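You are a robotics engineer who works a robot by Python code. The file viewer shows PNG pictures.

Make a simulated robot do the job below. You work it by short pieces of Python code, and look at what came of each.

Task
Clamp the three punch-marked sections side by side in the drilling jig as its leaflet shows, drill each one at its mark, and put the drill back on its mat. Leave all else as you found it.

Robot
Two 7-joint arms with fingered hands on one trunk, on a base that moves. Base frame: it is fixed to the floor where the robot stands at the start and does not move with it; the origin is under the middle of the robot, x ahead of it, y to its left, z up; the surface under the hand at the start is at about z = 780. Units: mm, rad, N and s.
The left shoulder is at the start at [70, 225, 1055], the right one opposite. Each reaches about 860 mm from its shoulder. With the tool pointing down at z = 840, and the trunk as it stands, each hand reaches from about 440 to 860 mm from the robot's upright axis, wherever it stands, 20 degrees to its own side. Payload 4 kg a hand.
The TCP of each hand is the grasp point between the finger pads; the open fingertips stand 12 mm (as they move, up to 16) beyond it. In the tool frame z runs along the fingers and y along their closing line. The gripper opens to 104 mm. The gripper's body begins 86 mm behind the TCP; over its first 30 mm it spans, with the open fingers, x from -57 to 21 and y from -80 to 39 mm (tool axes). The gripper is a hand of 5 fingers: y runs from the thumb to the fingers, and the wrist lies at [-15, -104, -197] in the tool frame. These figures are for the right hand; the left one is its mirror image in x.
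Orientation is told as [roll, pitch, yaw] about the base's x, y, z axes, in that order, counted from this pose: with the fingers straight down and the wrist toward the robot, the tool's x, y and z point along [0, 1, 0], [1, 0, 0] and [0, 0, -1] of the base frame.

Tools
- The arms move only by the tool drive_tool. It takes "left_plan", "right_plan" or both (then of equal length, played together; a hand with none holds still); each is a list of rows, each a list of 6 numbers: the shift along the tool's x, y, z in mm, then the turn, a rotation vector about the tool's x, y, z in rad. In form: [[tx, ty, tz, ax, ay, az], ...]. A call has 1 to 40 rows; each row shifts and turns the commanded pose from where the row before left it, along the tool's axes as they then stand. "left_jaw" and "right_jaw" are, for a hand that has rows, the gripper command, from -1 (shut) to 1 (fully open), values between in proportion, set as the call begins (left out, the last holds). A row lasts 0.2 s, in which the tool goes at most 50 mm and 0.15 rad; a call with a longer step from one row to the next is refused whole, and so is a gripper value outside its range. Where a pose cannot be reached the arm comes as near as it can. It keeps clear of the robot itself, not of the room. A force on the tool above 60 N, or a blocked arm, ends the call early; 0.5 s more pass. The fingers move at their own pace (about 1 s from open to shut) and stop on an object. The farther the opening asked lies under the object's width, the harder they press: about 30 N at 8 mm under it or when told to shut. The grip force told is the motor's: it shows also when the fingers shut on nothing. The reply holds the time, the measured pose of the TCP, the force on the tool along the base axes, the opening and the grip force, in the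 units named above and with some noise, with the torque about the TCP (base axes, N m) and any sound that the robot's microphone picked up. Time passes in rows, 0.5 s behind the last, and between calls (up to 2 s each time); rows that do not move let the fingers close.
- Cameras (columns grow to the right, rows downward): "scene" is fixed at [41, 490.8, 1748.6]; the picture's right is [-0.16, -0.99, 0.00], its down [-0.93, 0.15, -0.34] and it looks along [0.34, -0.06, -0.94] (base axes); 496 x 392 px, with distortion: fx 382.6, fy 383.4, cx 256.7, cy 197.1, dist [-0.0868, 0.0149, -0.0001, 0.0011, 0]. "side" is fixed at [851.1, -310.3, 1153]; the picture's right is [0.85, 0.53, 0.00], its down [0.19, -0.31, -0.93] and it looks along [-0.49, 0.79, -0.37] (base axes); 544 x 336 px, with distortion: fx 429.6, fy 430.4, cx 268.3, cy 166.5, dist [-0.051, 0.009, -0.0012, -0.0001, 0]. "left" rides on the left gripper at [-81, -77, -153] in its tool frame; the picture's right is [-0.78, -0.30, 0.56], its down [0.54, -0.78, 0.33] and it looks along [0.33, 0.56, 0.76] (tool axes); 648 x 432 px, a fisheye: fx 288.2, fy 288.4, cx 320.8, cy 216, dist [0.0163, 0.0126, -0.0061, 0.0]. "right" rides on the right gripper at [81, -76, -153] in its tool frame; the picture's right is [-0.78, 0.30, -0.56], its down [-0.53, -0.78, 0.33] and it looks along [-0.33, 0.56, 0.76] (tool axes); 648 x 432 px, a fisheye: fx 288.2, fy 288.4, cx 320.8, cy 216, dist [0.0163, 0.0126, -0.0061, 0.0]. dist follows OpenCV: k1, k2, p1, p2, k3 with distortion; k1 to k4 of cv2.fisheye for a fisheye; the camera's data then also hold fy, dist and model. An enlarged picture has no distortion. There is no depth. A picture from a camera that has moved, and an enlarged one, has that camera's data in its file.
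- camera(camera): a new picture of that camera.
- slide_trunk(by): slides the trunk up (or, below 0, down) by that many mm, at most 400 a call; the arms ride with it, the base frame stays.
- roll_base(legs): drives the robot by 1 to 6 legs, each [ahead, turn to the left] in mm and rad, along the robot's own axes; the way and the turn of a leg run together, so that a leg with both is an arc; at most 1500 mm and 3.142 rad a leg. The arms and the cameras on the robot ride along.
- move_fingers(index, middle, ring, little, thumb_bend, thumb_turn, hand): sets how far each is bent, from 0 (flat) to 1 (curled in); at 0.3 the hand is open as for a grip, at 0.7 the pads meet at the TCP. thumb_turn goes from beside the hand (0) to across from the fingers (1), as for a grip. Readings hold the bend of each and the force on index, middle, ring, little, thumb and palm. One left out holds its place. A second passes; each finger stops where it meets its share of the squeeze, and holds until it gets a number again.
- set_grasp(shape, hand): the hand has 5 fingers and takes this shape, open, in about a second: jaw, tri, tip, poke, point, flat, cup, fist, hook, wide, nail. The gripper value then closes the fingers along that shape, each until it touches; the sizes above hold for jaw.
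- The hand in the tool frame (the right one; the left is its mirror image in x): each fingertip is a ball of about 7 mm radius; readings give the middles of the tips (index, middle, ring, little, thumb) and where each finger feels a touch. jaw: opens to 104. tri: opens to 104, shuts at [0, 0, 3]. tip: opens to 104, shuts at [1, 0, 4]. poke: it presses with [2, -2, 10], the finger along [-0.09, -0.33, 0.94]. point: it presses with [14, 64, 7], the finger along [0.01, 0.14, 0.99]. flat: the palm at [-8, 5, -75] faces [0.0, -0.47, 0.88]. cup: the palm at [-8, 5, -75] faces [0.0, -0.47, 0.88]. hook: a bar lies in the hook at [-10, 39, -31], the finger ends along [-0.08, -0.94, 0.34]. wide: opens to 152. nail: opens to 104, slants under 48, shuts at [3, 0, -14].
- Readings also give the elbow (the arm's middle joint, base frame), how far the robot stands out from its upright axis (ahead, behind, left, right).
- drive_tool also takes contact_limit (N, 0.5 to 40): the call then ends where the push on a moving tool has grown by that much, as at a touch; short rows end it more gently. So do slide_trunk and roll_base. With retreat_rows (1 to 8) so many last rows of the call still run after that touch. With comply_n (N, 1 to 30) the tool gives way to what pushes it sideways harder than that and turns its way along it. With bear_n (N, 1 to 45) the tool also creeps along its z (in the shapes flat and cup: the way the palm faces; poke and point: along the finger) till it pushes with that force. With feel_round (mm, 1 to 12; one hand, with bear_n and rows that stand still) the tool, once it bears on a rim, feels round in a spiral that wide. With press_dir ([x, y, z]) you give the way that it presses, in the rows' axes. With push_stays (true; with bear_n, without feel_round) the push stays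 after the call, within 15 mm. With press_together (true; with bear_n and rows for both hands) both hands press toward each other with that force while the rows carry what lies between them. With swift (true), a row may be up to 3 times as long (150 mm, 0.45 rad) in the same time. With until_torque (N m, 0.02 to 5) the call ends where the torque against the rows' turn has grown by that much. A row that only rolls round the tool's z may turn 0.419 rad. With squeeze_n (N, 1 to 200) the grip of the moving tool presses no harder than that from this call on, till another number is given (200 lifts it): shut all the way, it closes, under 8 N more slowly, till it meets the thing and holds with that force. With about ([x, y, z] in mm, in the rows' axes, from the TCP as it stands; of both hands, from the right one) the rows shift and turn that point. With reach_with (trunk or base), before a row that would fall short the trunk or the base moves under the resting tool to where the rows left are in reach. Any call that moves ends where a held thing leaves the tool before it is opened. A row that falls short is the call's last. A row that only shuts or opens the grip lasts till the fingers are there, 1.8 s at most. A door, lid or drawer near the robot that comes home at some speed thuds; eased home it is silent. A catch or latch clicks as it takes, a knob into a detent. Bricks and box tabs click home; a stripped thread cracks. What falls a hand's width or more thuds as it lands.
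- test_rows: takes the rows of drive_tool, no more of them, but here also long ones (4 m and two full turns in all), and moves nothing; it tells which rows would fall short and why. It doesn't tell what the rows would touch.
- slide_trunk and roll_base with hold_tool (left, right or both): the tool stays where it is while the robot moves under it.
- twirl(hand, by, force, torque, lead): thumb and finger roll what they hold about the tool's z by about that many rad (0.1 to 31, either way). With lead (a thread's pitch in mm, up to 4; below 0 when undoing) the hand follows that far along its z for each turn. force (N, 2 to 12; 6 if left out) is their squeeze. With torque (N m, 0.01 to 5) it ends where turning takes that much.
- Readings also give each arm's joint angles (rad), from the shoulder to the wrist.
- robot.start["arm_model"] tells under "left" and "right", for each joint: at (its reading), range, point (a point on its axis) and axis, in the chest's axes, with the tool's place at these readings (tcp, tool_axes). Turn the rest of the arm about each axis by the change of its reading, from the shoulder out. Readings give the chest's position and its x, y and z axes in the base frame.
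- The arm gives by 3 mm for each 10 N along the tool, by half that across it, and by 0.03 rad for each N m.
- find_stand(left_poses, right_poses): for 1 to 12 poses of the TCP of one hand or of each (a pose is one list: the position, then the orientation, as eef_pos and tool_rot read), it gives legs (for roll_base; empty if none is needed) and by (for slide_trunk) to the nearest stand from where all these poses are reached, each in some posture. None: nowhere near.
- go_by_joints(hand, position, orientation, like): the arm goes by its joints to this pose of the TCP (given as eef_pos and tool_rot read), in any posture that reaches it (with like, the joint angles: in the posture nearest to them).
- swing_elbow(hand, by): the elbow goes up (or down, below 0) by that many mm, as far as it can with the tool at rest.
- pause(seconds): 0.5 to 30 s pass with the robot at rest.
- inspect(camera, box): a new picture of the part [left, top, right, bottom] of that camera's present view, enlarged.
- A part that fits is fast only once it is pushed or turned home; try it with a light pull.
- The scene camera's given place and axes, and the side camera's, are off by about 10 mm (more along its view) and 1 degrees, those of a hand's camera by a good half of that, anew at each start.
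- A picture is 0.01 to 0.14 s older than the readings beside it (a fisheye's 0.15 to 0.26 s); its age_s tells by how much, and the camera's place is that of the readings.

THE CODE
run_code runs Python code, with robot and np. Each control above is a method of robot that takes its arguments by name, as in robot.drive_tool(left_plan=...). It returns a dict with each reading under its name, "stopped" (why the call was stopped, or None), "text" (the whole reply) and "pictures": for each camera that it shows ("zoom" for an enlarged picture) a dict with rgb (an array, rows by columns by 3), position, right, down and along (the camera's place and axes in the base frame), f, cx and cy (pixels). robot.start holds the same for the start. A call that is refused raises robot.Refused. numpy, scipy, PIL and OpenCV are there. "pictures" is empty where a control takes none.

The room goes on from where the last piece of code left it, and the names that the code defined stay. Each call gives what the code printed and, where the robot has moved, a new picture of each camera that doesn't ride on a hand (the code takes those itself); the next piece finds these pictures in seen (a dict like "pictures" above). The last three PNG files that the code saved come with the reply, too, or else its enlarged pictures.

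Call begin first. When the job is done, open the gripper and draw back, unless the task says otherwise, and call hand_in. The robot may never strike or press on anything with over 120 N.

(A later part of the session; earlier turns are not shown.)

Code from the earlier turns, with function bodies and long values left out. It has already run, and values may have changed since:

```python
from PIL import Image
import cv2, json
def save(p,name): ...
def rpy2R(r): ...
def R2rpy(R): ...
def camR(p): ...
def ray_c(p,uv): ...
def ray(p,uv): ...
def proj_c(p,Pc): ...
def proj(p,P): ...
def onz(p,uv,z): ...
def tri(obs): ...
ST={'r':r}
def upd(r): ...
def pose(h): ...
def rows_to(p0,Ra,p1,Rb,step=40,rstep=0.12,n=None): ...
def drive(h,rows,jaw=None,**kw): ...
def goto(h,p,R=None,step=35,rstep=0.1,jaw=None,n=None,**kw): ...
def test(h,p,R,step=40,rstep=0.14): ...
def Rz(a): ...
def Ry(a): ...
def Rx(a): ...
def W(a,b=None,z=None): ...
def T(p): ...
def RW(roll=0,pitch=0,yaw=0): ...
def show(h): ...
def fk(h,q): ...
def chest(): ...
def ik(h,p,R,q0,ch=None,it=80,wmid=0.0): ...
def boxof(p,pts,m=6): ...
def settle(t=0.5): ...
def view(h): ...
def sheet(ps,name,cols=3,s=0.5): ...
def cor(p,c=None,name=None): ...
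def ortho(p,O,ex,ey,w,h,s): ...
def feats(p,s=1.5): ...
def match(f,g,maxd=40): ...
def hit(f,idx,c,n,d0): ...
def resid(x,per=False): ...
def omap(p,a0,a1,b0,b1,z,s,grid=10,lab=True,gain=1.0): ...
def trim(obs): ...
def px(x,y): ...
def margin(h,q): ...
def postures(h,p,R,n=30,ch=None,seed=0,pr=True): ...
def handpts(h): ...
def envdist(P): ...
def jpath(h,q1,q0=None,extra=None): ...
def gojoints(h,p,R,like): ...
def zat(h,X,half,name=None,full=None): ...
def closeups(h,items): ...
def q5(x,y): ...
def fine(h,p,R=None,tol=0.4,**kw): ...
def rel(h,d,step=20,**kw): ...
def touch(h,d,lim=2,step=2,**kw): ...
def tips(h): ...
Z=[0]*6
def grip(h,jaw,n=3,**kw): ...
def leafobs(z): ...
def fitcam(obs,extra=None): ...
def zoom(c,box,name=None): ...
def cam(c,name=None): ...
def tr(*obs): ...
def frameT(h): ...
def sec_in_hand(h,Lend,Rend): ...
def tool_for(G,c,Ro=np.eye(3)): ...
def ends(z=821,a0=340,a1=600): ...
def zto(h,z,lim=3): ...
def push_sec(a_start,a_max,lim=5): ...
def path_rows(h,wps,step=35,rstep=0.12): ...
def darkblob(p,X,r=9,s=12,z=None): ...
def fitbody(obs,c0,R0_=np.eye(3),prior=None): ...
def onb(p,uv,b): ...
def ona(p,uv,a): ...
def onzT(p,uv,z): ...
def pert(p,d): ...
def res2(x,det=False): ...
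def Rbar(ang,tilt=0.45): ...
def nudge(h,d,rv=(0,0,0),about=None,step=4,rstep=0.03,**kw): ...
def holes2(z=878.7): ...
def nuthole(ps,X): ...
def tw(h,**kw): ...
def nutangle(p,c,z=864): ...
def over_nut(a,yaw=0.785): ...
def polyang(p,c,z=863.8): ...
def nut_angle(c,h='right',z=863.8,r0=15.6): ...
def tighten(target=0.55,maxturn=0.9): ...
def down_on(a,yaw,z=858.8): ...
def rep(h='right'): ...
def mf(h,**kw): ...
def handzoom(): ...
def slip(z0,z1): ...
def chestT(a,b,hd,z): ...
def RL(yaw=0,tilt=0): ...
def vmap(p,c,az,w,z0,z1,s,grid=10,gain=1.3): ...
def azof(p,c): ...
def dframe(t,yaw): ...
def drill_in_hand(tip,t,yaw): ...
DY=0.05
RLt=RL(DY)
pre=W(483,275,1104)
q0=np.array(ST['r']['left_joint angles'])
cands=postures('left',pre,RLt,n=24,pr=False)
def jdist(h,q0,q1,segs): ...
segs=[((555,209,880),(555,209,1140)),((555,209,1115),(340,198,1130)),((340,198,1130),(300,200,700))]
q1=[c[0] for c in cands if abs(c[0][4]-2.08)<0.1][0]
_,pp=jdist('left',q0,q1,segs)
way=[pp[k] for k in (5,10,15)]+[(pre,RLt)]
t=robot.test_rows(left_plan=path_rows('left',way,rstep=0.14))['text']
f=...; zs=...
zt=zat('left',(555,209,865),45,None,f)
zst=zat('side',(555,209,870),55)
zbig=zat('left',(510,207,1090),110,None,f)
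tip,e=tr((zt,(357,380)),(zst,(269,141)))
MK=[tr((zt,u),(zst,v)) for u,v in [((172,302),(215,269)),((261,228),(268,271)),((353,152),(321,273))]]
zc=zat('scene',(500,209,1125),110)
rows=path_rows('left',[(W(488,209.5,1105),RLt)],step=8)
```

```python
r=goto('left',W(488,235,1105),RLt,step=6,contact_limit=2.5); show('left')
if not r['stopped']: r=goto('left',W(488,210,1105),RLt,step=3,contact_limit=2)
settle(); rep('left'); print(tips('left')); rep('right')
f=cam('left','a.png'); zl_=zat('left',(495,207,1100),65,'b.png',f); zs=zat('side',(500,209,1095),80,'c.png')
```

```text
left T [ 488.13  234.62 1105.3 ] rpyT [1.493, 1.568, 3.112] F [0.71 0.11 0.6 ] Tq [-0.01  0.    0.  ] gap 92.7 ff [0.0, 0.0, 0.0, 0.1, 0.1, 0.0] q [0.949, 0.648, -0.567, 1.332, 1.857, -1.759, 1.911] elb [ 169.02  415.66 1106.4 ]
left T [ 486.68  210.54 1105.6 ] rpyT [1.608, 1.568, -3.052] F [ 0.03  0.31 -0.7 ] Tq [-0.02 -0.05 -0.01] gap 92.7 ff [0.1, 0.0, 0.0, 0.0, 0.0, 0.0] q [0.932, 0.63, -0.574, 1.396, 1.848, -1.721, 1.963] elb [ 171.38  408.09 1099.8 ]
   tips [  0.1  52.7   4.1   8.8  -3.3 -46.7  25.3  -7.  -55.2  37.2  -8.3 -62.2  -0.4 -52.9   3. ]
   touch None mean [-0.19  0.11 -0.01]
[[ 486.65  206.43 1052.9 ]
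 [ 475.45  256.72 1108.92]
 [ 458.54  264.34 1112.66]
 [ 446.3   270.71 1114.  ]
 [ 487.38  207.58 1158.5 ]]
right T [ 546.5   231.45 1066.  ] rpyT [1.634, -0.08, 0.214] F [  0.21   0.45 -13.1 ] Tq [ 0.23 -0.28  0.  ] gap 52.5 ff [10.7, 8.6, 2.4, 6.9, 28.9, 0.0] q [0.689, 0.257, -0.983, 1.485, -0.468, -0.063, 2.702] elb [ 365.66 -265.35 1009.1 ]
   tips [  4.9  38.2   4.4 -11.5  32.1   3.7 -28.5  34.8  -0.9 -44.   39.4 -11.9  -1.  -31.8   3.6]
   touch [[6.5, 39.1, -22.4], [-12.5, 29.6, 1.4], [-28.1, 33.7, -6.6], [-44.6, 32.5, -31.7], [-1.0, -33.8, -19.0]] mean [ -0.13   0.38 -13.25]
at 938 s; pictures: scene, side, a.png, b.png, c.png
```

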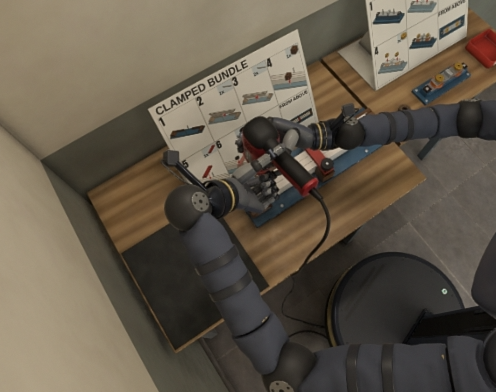

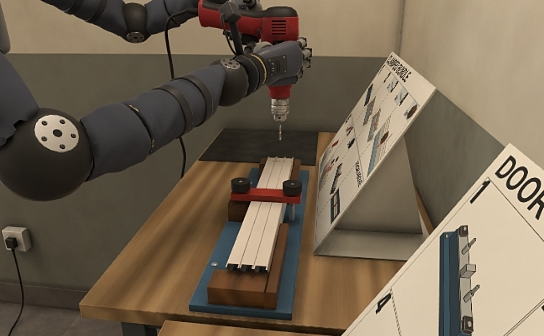

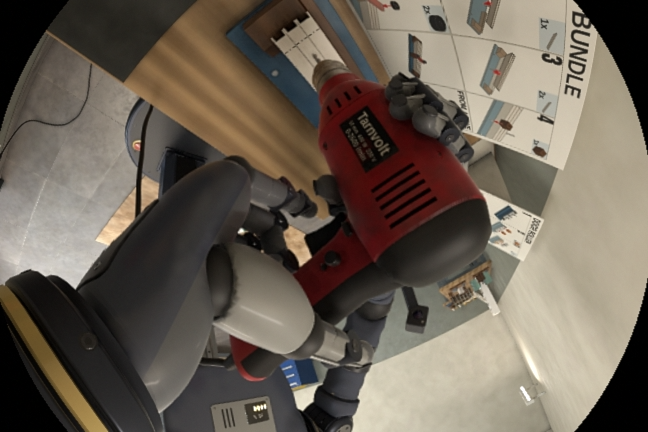

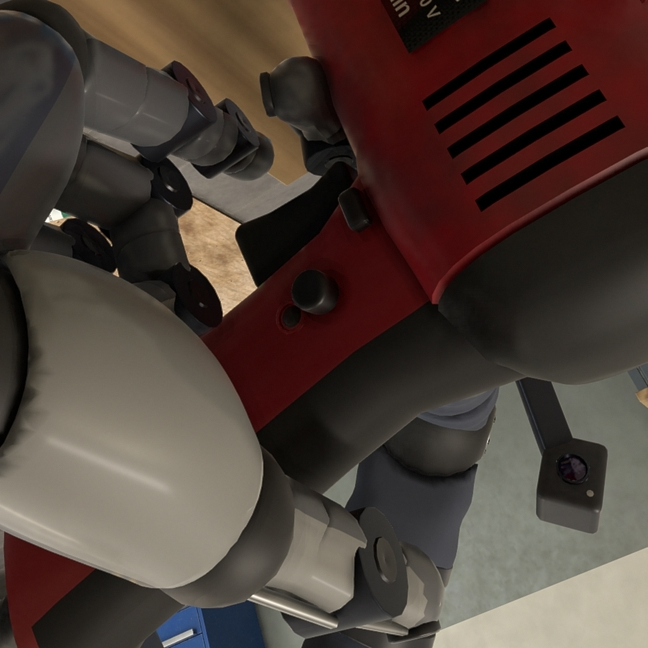

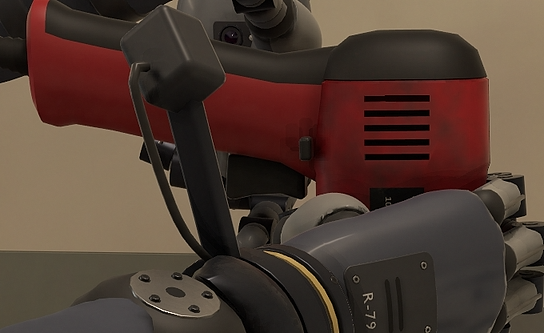

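```python
import inspect as _i
settle(0.5); rep('right'); rep('left')
ps=[cam('scene'),cam('side'),cam('left'),cam('right')]
sheet(ps,'a.png',2,1.0)
z1=zat('side',(556,209,850),45); z2=zat('left',(556,209,850),45)
sheet([z1,z2],'b.png',2,1.0)
print(z1['rgb'].shape)
print(ST['r']['text'])
```

```text
right T [ 546.5   231.45 1066.  ] rpyT [1.634, -0.08, 0.214] F [ -0.42  -0.69 -13.8 ] Tq [ 0.27 -0.31 -0.04] gap 52.5 ff [10.7, 8.6, 2.5, 6.9, 28.9, 0.0] q [0.689, 0.257, -0.983, 1.485, -0.468, -0.063, 2.702] elb [ 365.66 -265.35 1009.1 ]
   tips [  4.9  38.2   4.4 -11.5  32.1   3.7 -28.5  34.8  -0.9 -44.   39.4 -11.9  -1.  -31.8   3.6]
   touch [[6.2, 38.8, -22.3], [-11.8, 28.7, 1.3], [-28.4, 32.9, -6.7], [-44.8, 32.8, -31.8], [-0.7, -34.0, -19.3]] mean [ -0.23   0.24 -13.19]
left T [ 486.72  210.63 1105.7 ] rpyT [1.574, 1.57, -3.089] F [-0.51  0.56 -0.1 ] Tq [-0.02 -0.01  0.02] gap 92.7 ff [0.1, 0.0, 0.1, 0.1, 0.0, 0.1] q [0.932, 0.63, -0.574, 1.396, 1.848, -1.721, 1.963] elb [ 171.38  408.09 1099.8 ]
   tips [  0.1  52.7   4.1   8.8  -3.3 -46.7  25.3  -7.  -55.2  37.2  -8.3 -62.2  -0.4 -52.9   3. ]
   touch None mean [-0.12  0.08  0.03]
(333, 544, 3)
time: 938.4
left_eef_pos: [355.0, 394.0, 1105.7]
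left_tool_rot: [1.574, 1.57, -2.66]
left_force: [-0.7, 0.3, -0.1]
left_mean force: [-0.14, 0.02, 0.03]
left_torque: [-0.01, -0.02, 0.02]
left_finger_gap: 92.7
left_gripper_force: 0.0
left_shape: tip
left_bend: [0.34, 0.93, 0.95, 0.96, 0.34, 0.98]
left_finger forces: [0.1, 0.0, 0.1, 0.1, 0.0, 0.1]
left_fingertips: [[0.1, 52.7, 4.1], [8.8, -3.3, -46.7], [25.3, -7.0, -55.2], [37.2, -8.3, -62.2], [-0.4, -52.9, 3.0]]
left_joint angles: [0.932, 0.63, -0.574, 1.396, 1.848, -1.721, 1.963]
left_elbow: [-13.9, 442.4, 1099.8]
right_eef_pos: [400.7, 437.8, 1066.0]
right_tool_rot: [1.634, -0.08, 0.643]
right_force: [-0.1, -0.8, -13.8]
right_mean force: [-0.31, 0.12, -13.19]
right_torque: [0.38, -0.17, -0.04]
right_finger_gap: 52.5
right_gripper_force: 29.3
right_shape: jaw
right_bend: [0.45, 0.51, 0.5, 0.47, 0.53, 1.0]
right_finger forces: [10.7, 8.6, 2.5, 6.9, 28.9, 0.0]
right_fingertips: [[4.9, 38.2, 4.4], [-11.5, 32.1, 3.7], [-28.5, 34.8, -0.9], [-44.0, 39.4, -11.9], [-1.0, -31.8, 3.6]]
right_touch: [[6.2, 38.8, -22.3], [-11.8, 28.7, 1.3], [-28.4, 32.9, -6.7], [-44.8, 32.8, -31.8], [-0.7, -34.0, -19.3]]
right_joint angles: [0.689, 0.257, -0.983, 1.485, -0.468, -0.063, 2.702]
right_elbow: [442.9, -89.2, 1009.1]
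trunk travel left (down, up): [-745.0, 195.0]
robot x, y, heading: [33.2, -62.2, 0.724]
stands out: [670.0, 270.0, 489.0, 369.0]
chest position: [35.7, -59.0, 1251.3]
chest axes: [[0.747, 0.6648, -0.0017], [-0.6648, 0.747, -0.0004], [0.001, 0.0015, 1.0]]
at 938 s; pictures: scene, side, a.png, b.png
```

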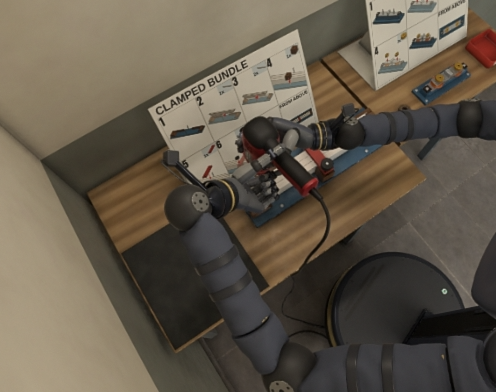

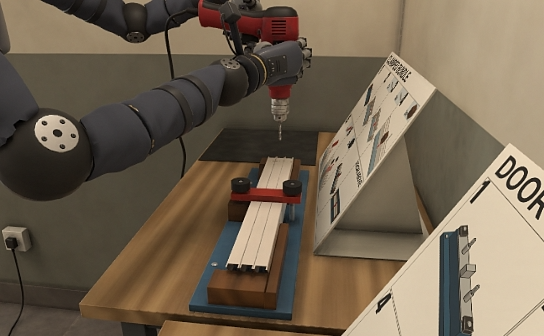

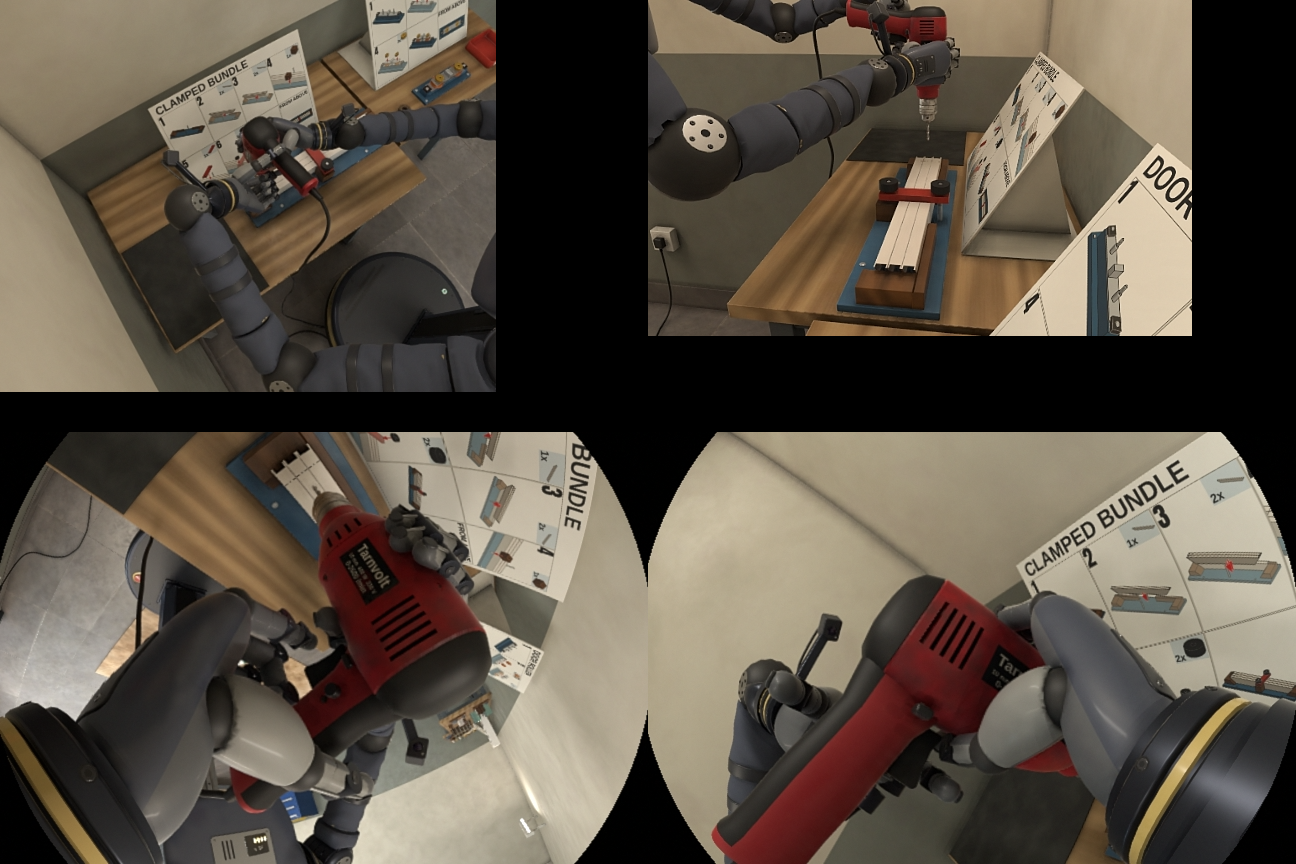

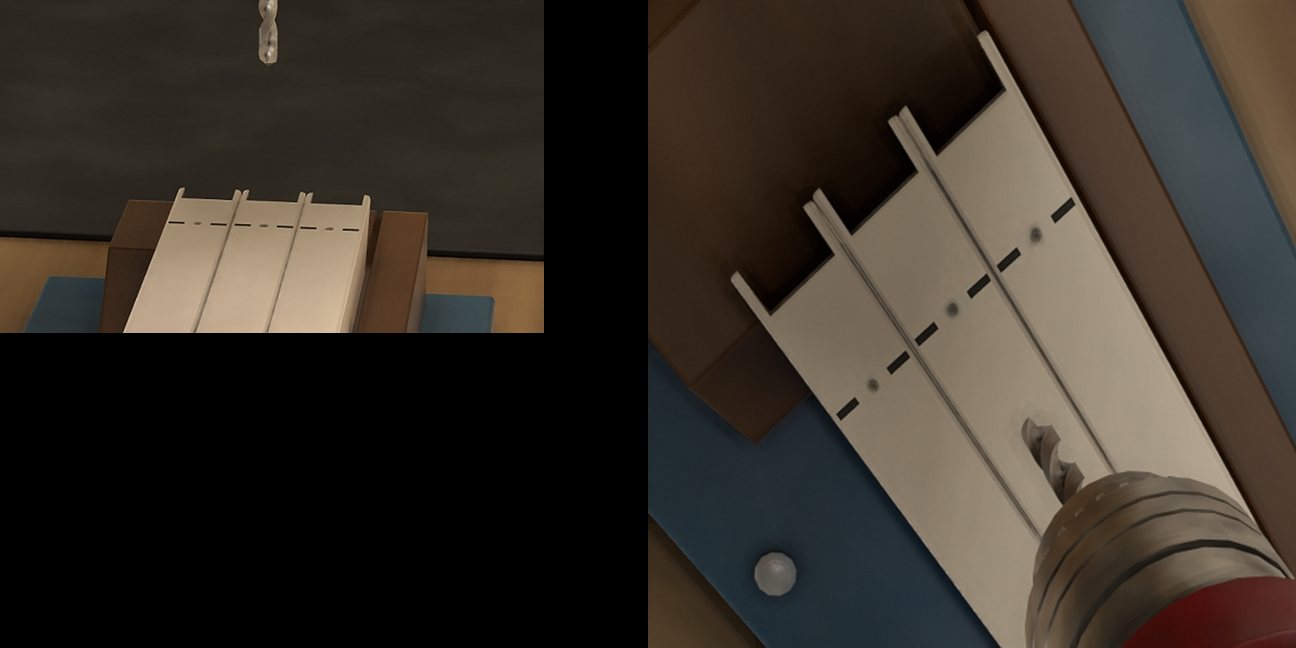

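```python
hzA=handzoom()
def trg(j,n=3,**kw):
    r=grip('left',j,n,**kw)
    print('jaw',j,'gap',r['left_finger_gap'],'gf',r['left_gripper_force'],'ff',r['left_finger forces'],'touch',r.get('left_touch'),'bend',r['left_bend'])
    print('   tips',np.round(tips('left')[[0,4]],1).tolist(),'FL',np.round(T(r['left_mean force']),2),'FR',np.round(T(r['right_mean force']),2),'TqR',np.round(T(r['right_torque']),2))
    return r
trg(0.6,squeeze_n=8)
trg(0.4)
z1=zoom('right',[200,250,380,400]); z2=zoom('left',[230,150,410,300])
sheet([z1,z2],'a.png',2,1.0)
```

```text
jaw 0.6 gap 82.4 gf 0.1 ff [0.0, 0.1, 0.0, 0.0, 0.0, 0.0] touch None bend [0.38, 0.93, 0.95, 0.96, 0.38, 0.98]
   tips [[486.5, 205.9, 1058.3], [487.2, 207.4, 1156.2]] FL [-0.16 -0.08 -0.1 ] FR [  0.04  -0.15 -13.04] TqR [ 0.29 -0.3  -0.04]
jaw 0.4 gap 75.0 gf 0.1 ff [0.0, 0.1, 0.0, 0.0, 0.0, 0.0] touch None bend [0.41, 0.93, 0.95, 0.96, 0.42, 1.0]
   tips [[487.0, 206.0, 1061.2], [486.9, 207.4, 1149.7]] FL [ 0.06  0.06 -0.09] FR [ -0.13   0.34 -13.32] TqR [ 0.3  -0.3   0.01]
at 942 s; pictures: scene, side, a.png
```

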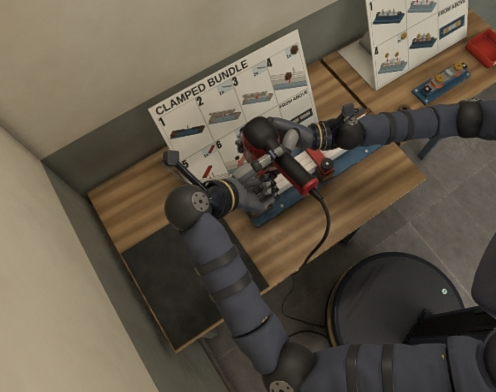

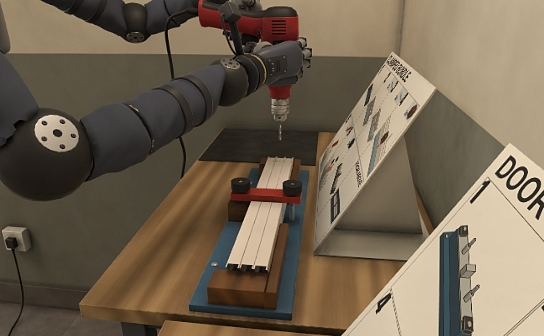

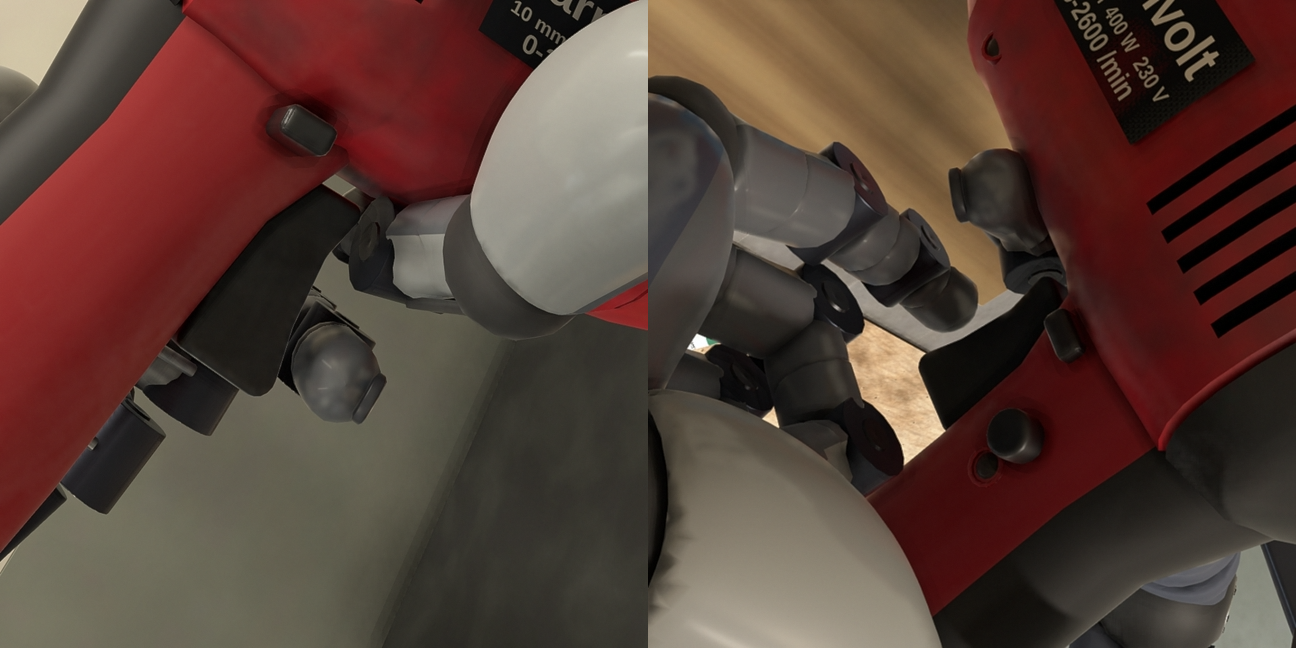

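```python
trg(0.25); trg(0.15)
z1=zoom('right',[200,250,380,400]); z2=zoom('left',[230,150,410,400])
sheet([z1,z2],'a.png',2,1.0)
```

```text
jaw 0.25 gap 67.8 gf 0.0 ff [0.1, 0.1, 0.0, 0.1, 0.1, 0.0] touch None bend [0.44, 0.93, 0.95, 0.96, 0.44, 1.0]
   tips [[486.8, 206.5, 1065.8], [486.4, 207.3, 1145.5]] FL [-0.03  0.13 -0.29] FR [  0.06   0.06 -13.14] TqR [ 0.27 -0.29  0.02]
jaw 0.15 gap 58.6 gf 0.9 ff [1.8, 0.1, 0.1, 0.0, 0.8, 0.1] touch [[0.2, 31.7, 4.1], None, None, None, [0.6, -28.2, 4.6]] bend [0.46, 0.96, 0.98, 0.99, 0.48, 1.0]
   tips [[486.7, 207.2, 1067.9], [487.2, 208.1, 1141.8]] FL [ 0.12 -0.27  0.12] FR [ -0.07   0.22 -12.86] TqR [ 0.2  -0.22 -0.01]
at 945 s; pictures: scene, side, a.png
```

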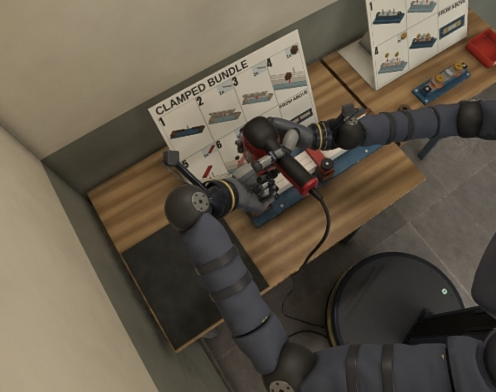

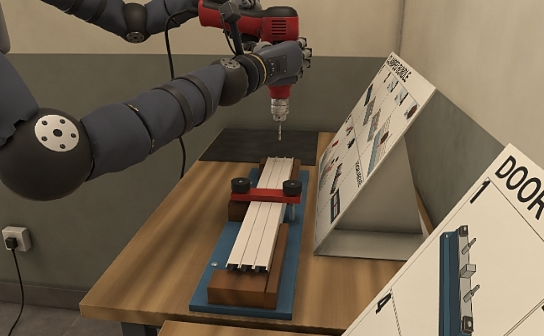

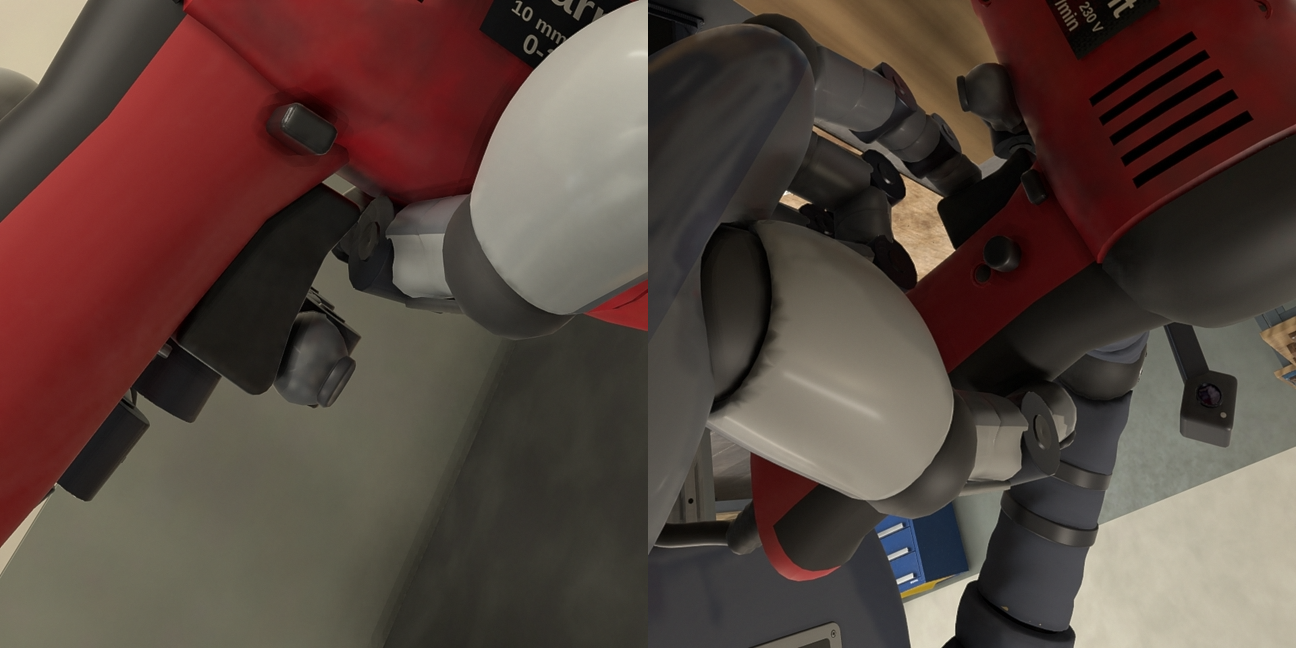

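```python
r=trg(-0.1,n=5,squeeze_n=8)
z1=zoom('right',[200,250,380,400]); z2=zat('side',(556,209,890),45)
print([ (k,v) for k,v in r.items() if 'sound' in k])
r=trg(0.35,n=4)
print([ (k,v) for k,v in r.items() if 'sound' in k])
r=settle(1.0); print([ (k,v) for k,v in r.items() if 'sound' in k])
z3=zoom('right',[200,250,380,400]); z4=zat('side',(556,209,890),45)
sheet([z1,z2,z3,z4],'a.png',2,0.8)
print(slip(hzA,handzoom()))
```

```text
jaw -0.1 gap 51.5 gf 8.0 ff [6.4, 0.0, 0.0, 0.1, 6.5, 0.0] touch [[0.3, 28.5, 4.2], None, None, None, [1.1, -28.7, 4.1]] bend [0.49, 1.0, 1.0, 1.0, 0.51, 1.0]
   tips [[487.4, 206.4, 1073.1], [486.9, 207.2, 1139.0]] FL [-0.12 -0.63  0.2 ] FR [  0.1    0.46 -12.86] TqR [ 0.31 -0.32 -0.03]
[]
jaw 0.35 gap 70.9 gf 0.0 ff [0.0, 0.1, 0.0, 0.0, 0.0, 0.0] touch None bend [0.42, 0.93, 0.95, 0.96, 0.42, 1.0]
   tips [[487.2, 206.2, 1062.1], [487.2, 207.5, 1148.5]] FL [-0.01 -0.3  -0.27] FR [ -0.16   0.08 -12.92] TqR [ 0.31 -0.28  0.02]
[]
[]
[(0, 1, 0.99), (1, 0, 0.98), (1, 0, 0.95)]
at 950 s; pictures: scene, side, a.png
```

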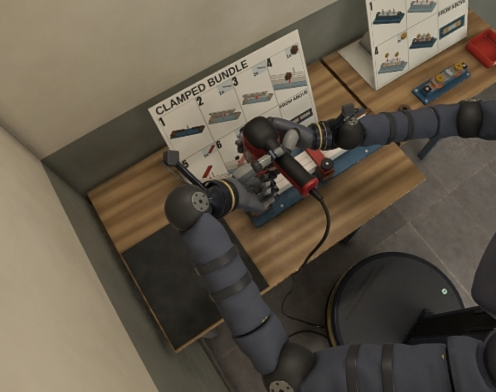

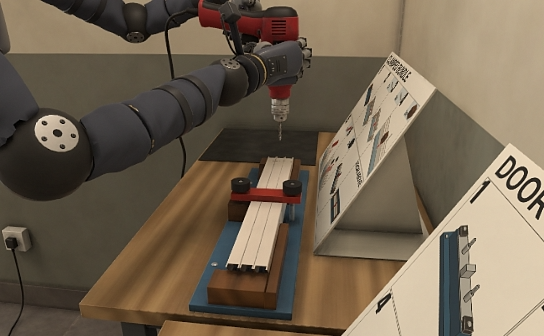

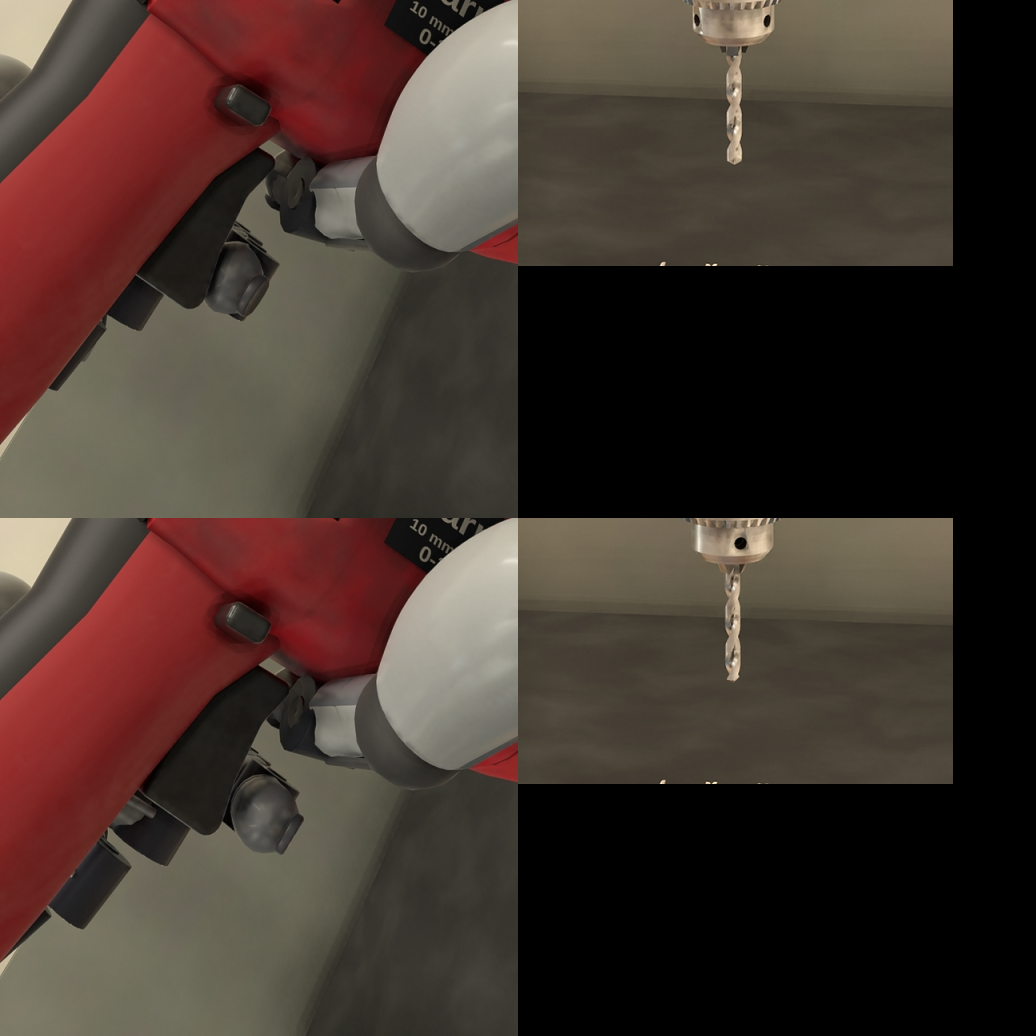

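```python
r=trg(-0.3,n=6,squeeze_n=12)
print(r['text'][-600:])
z1=zoom('right',[200,250,380,400]); zs=[zat('side',(556,209,900),45) for _ in range(2)]
r=trg(-0.4,n=4,squeeze_n=16)
z2=zoom('right',[200,250,380,400])
r=trg(0.35,n=4)
r=settle(1.0)
zs+=[zat('side',(556,209,900),45) for _ in range(2)]
sheet([z1,z2],'a.png',2,0.8); sheet(zs,'b.png',2,1.0)
print(slip(hzA,handzoom()))
```

```text
jaw -0.3 gap 47.3 gf 12.0 ff [9.8, 0.0, 0.0, 0.1, 11.0, 0.0] touch [[-0.2, 25.0, 4.3], None, None, None, [0.9, -26.9, 3.5]] bend [0.52, 1.0, 1.0, 1.0, 0.52, 1.0]
   tips [[487.6, 206.6, 1076.7], [486.9, 206.8, 1138.0]] FL [-0.16 -0.25  0.7 ] FR [  0.1    0.43 -13.28] TqR [ 0.28 -0.38 -0.02]
 [-42.6, 40.0, -12.2], [-1.0, -31.8, 3.6]]
right_touch: [[8.3, 39.0, -20.7], [-11.6, 28.7, 0.7], [-27.5, 32.0, -6.6], [-43.4, 33.2, -32.5], [-0.6, -34.6, -19.2]]
right_joint angles: [0.684, 0.255, -0.977, 1.484, -0.473, -0.059, 2.7]
right_elbow: [440.3, -91.2, 1008.9]
left joints allow a turn about the tool's z of: [3.316, -0.873]
trunk travel left (down, up): [-745.0, 195.0]
robot x, y, heading: [33.2, -62.2, 0.724]
stands out: [670.0, 270.0, 489.0, 369.0]
chest position: [35.7, -59.0, 1251.3]
chest axes: [[0.747, 0.6648, -0.0017], [-0.6648, 0.747, -0.0004], [0.001, 0.0015, 1.0]]
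heard: click
jaw -0.4 gap 45.4 gf 16.3 ff [14.1, 0.0, 0.1, 0.1, 15.0, 0.0] touch [[-0.2, 25.1, 3.6], None, None, None, [0.8, -26.5, 4.0]] bend [0.53, 1.0, 1.0, 1.0, 0.54, 1.0]
   tips [[486.6, 206.6, 1077.1], [486.8, 207.0, 1137.7]] FL [-0.4  -0.84  1.29] FR [  0.04   0.88 -14.47] TqR [ 0.31 -0.36 -0.03]
jaw 0.35 gap 70.9 gf 0.1 ff [0.1, 0.1, 0.0, 0.0, 0.0, 0.0] touch None bend [0.43, 0.93, 0.95, 0.97, 0.42, 1.0]
   tips [[486.8, 206.4, 1063.5], [487.0, 207.2, 1150.2]] FL [-0.16 -0.15 -0.1 ] FR [  0.21  -0.13 -13.25] TqR [ 0.22 -0.28  0.  ]
[(1, -1, 0.99), (0, -1, 0.98), (0, 0, 0.98)]
at 959 s; pictures: scene, side, a.png, b.png
```

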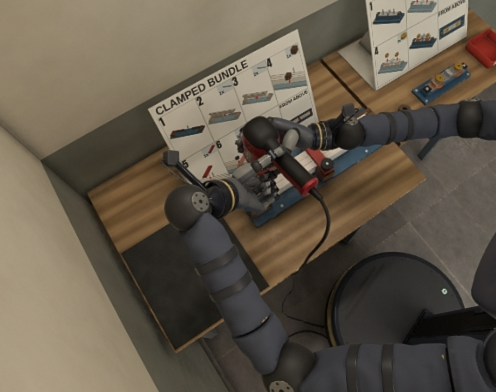

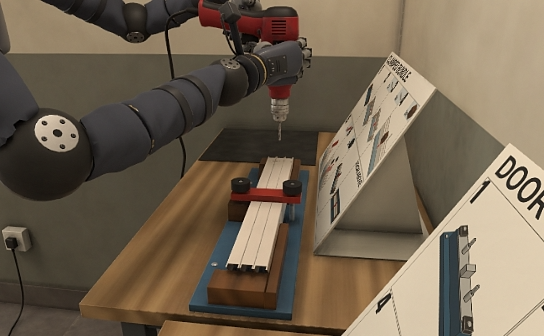

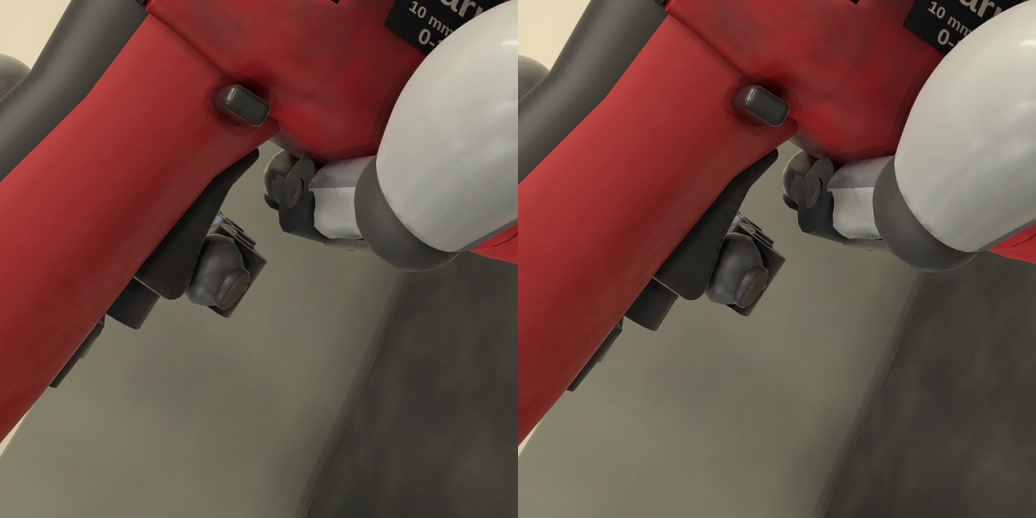

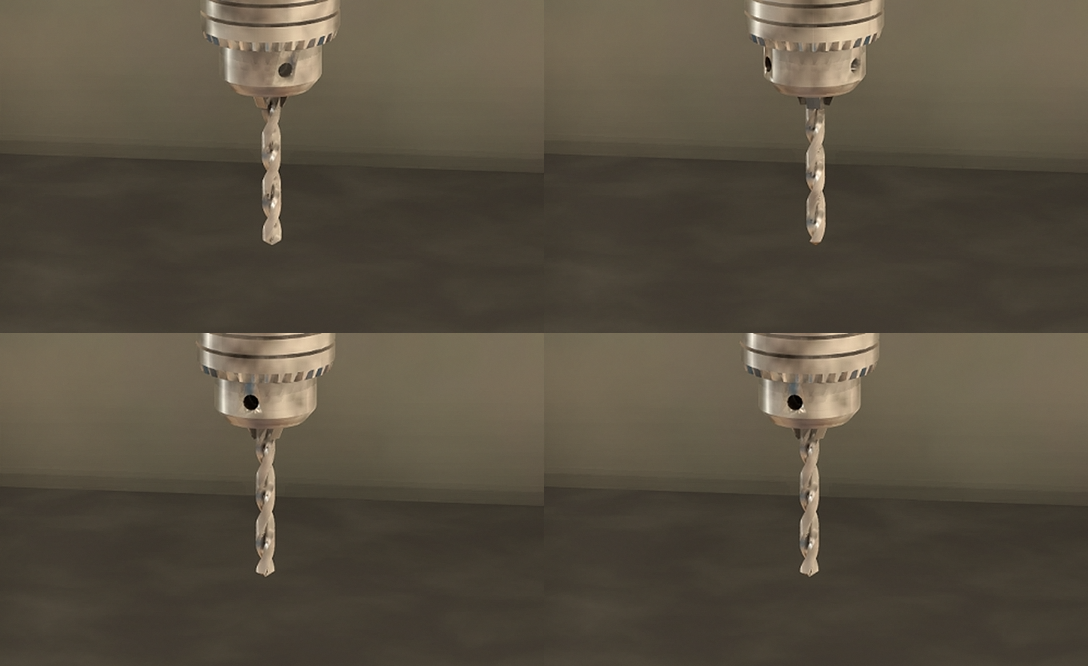

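```python
def upd(r):
    if 'left_eef_pos' in r: ST['r']=r
    if r.get('stopped'): print('STOPPED:',r['stopped'])
    for l in r['text'].split('\n'):
        k=l.split(':')[0]
        if k not in r or k.startswith('sound') or k.startswith('heard'):
            if l.strip() and not l.startswith('stopped'): print('  >>',l)
    return r
z1=zoom('side',[205,235,295,305]); z2=zat('left',(556,225,825),45)
z3=zoom('scene',[140,20,340,200]); z4=zoom('left',[350,0,600,180])
sheet([z1,z2],'a.png',2,1.0); sheet([z3,z4],'b.png',2,1.0)
import glob,os
print(sorted(glob.glob('*.png')))
```

```text
['a.png', 'b.png', 'c.png']
at 959 s; pictures: a.png, b.png
```

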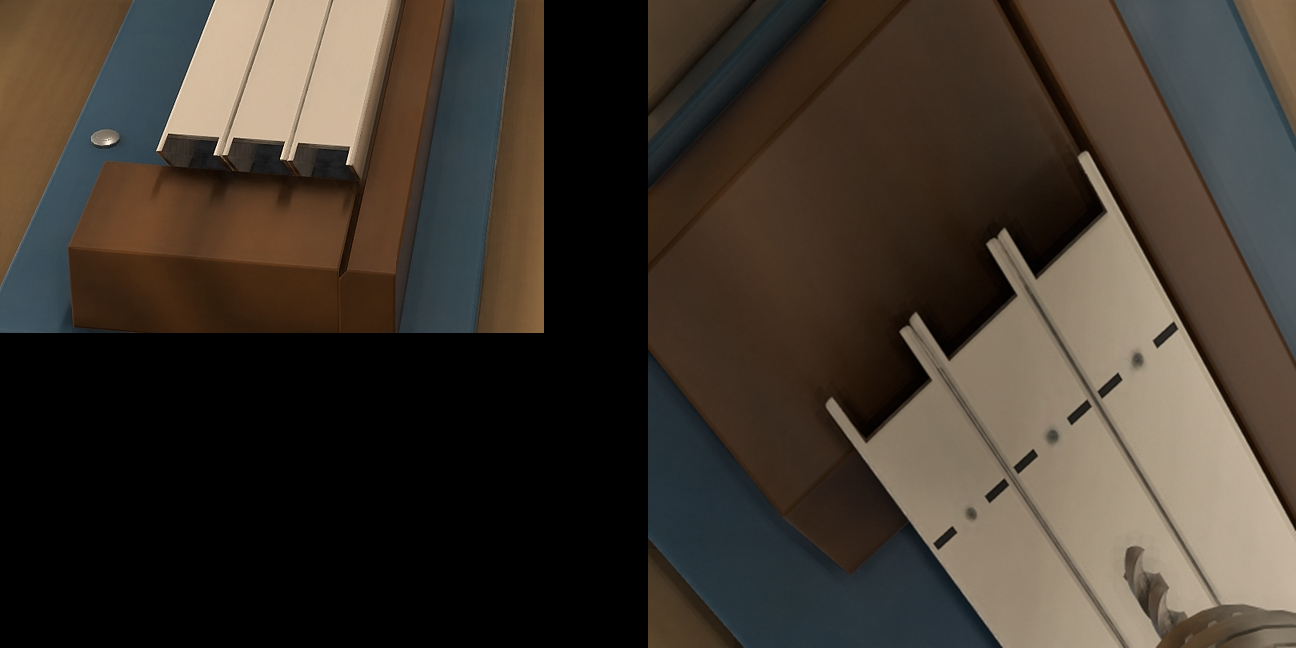

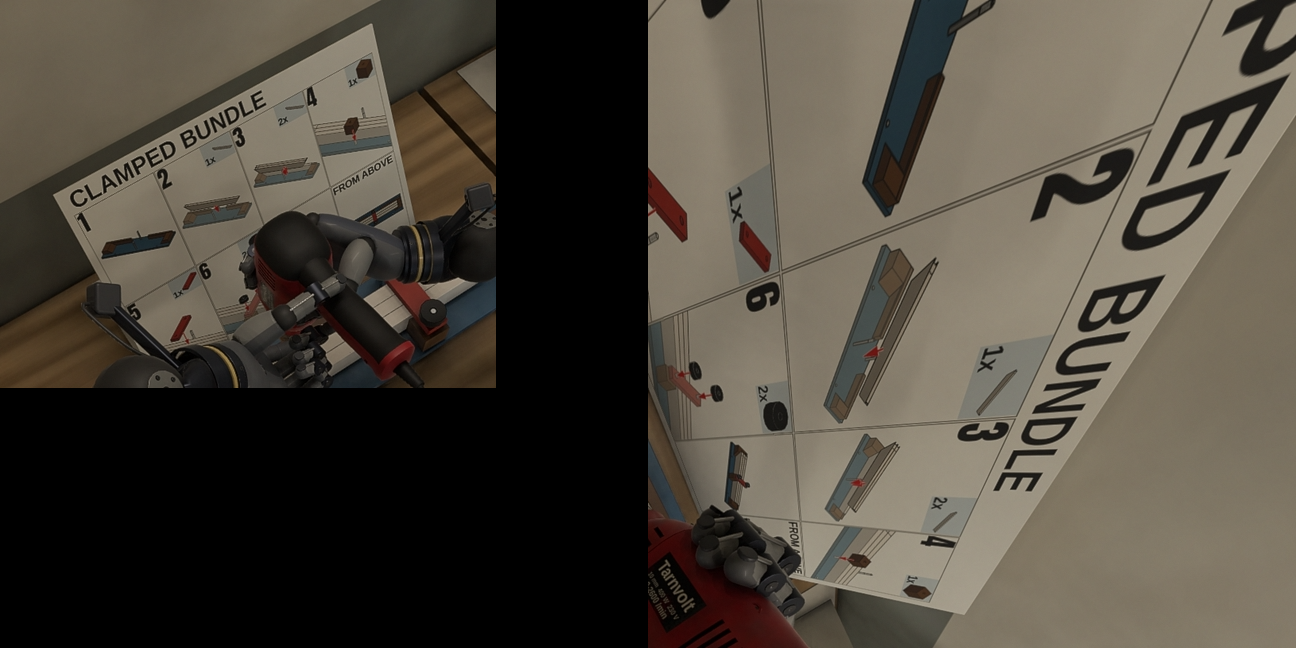

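```python
def both(d,step=4,n=None,still=0,**kw):
    d=W(d); n=n or int(max(1,np.ceil(np.linalg.norm(d)/step))); a={}
    for h in ('left','right'):
        p,R=pose(h); a[h+'_plan']=[[float(x) for x in R.T@d/n]+[0,0,0]]*n+[Z]*still
    return upd(robot.drive_tool(**a,**kw))
def FF():
    r=ST['r']; k='_mean force' if 'left_mean force' in r and 'right_mean force' in r else '_force'
    fl,fr=T(r['left'+k]),T(r['right'+k])
    print('t',r['time'],'zR',r['right_eef_pos'][2],'zL',r['left_eef_pos'][2],'chest',r['chest position'][2],'FL',np.round(fl,1),'FR',np.round(fr,1),'sum',np.round(fl+fr+[0,0,13.1],1),'TqR',np.round(T(r['right_torque']),2),'gap',r['left_finger_gap'],'ffL',r['left_finger forces'][0],r['left_finger forces'][4])
    return fl+fr+[0,0,13.1]
upd(robot.slide_trunk(by=-34)); settle(0.5); FF(); show('right'); show('left')
def look(X,half=22,name='a.png'):
    zs=zat('side',X,half); zl=zat('left',X,half)
    if name: sheet([zs,zl],name,2,1.0)
    return zs,zl
zs,zl=look((556,209.7,837))
```

```text
t 960.8 zR 1032.5 zL 1072.1 chest 1217.1 FL [ 0.2  0.2 -0.2] FR [ -0.4   0.3 -13.3] sum [-0.2  0.5 -0.4] TqR [ 0.24 -0.29 -0.01] gap 70.9 ffL 0.0 0.0
right T [ 546.34  232.07 1032.5 ] rpyT [1.634, -0.08, 0.216] F [ -0.15   0.4  -12.7 ] Tq [ 0.24 -0.29 -0.01] gap 52.5 ff [10.2, 8.7, 1.7, 7.6, 28.5, 0.0] q [0.672, 0.244, -0.953, 1.482, -0.124, -0.054, 2.335] elb [ 359.28 -263.2   970.6 ]
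left T [ 487.57  210.57 1072.1 ] rpyT [1.574, 1.568, -3.088] F [-0.18  0.08 -1.1 ] Tq [-0.01 -0.03 -0.02] gap 70.9 ff [0.0, 0.1, 0.0, 0.1, 0.0, 0.0] q [0.935, 0.634, -0.581, 1.395, 1.854, -1.716, 1.962] elb [ 170.53  410.79 1067.9 ]
at 961 s; pictures: scene, side, a.png
```

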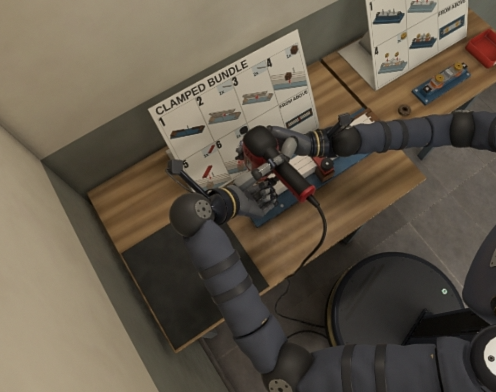

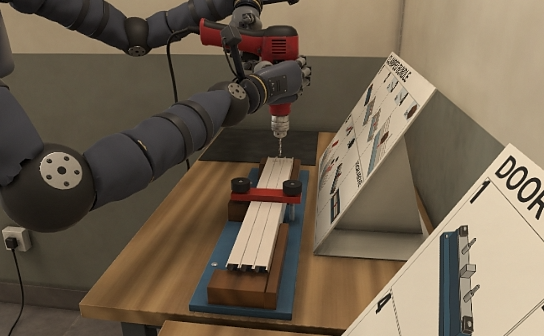

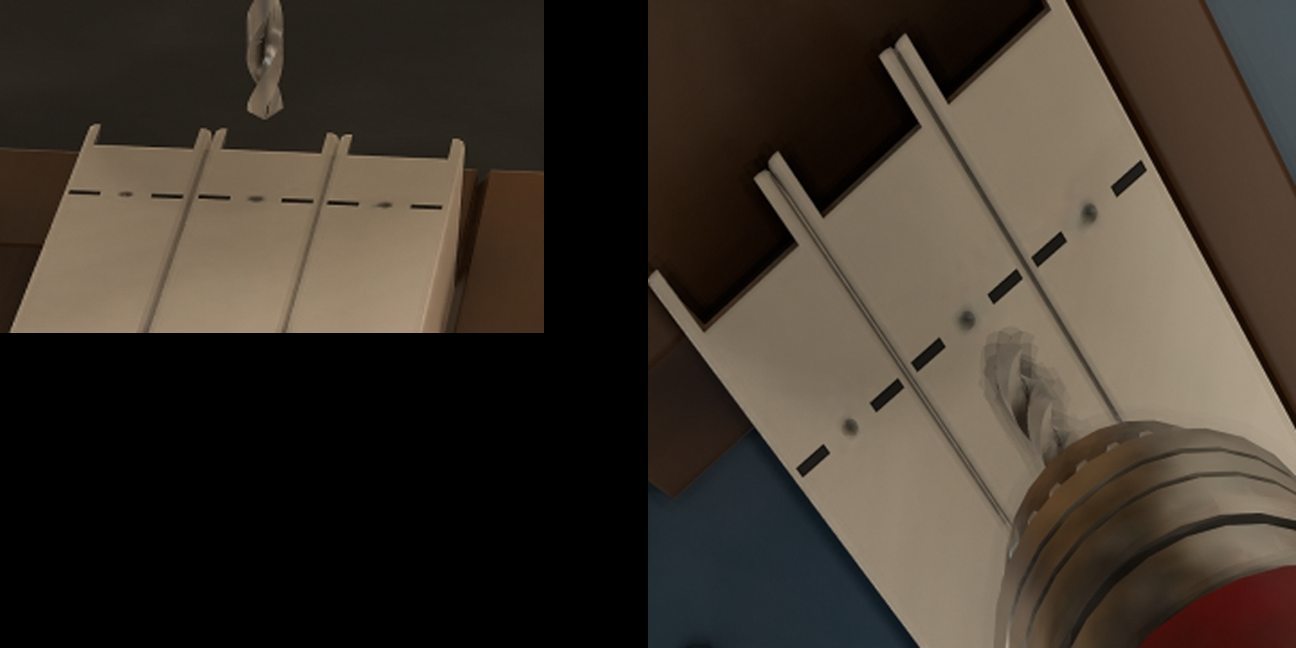

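```python
mk=[tr((zs,(126,194)),(zl,(850-648,427))),tr((zs,(256,199)),(zl,(966-648,319))),tr((zs,(385,205)),(zl,(1089-648,213)))]
print(mk)
tp=tr((zs,(265,119)),(zl,(357,349))); print(tp)
def ovl(z,tip,marks=(),gain=1.4,ax=(0,0,1),r=2.5):
    p=cor(z); im=np.clip(z['rgb'].astype(float)*gain,0,255).astype(np.uint8).copy(); tip=np.array(tip,float); ax=np.array(ax,float)
    def P(X): 
        u=proj(p,W(X))[0]; return (int(round(u[0]*16)),int(round(u[1]*16)))
    for h,rr in ((1.5,r),(20,r),(40,r)):
        pts=np.array([P(tip+ax*h+[rr*np.cos(t),rr*np.sin(t),0]) for t in np.linspace(0,2*np.pi,40)],np.int32)
        cv2.polylines(im,[pts],True,(0,255,0),1,cv2.LINE_AA,4)
    cv2.line(im,P(tip),P(tip+ax*60),(0,255,255),1,cv2.LINE_AA,4)
    cv2.circle(im,P(tip),32,(255,0,0),1,cv2.LINE_AA,4)
    for m in marks:
        cv2.circle(im,P(m),48,(0,0,255),1,cv2.LINE_AA,4); cv2.line(im,P(m),P(np.array(m)+[0,0,12]),(0,0,255),1,cv2.LINE_AA,4)
    return im
MK=[m[0] for m in mk]
zs2,zl2=look((556,209.7,842),14,None)
sheet([ovl(zs2,tp[0],MK),ovl(zl2,tp[0],MK),zs2['rgb'],np.clip(zl2['rgb']*1.5,0,255).astype(np.uint8)],'a.png',2,1.0)
```

```text
[(array([536.89, 209.22, 832.36]), [0.8, 0.8]), (array([555.15, 209.64, 832.28]), [0.8, 0.8]), (array([573.26, 209.38, 832.31]), [0.8, 0.8])]
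(array([556.69, 209.87, 844.15]), [1.2, 1.2])
at 961 s; pictures: a.png
```

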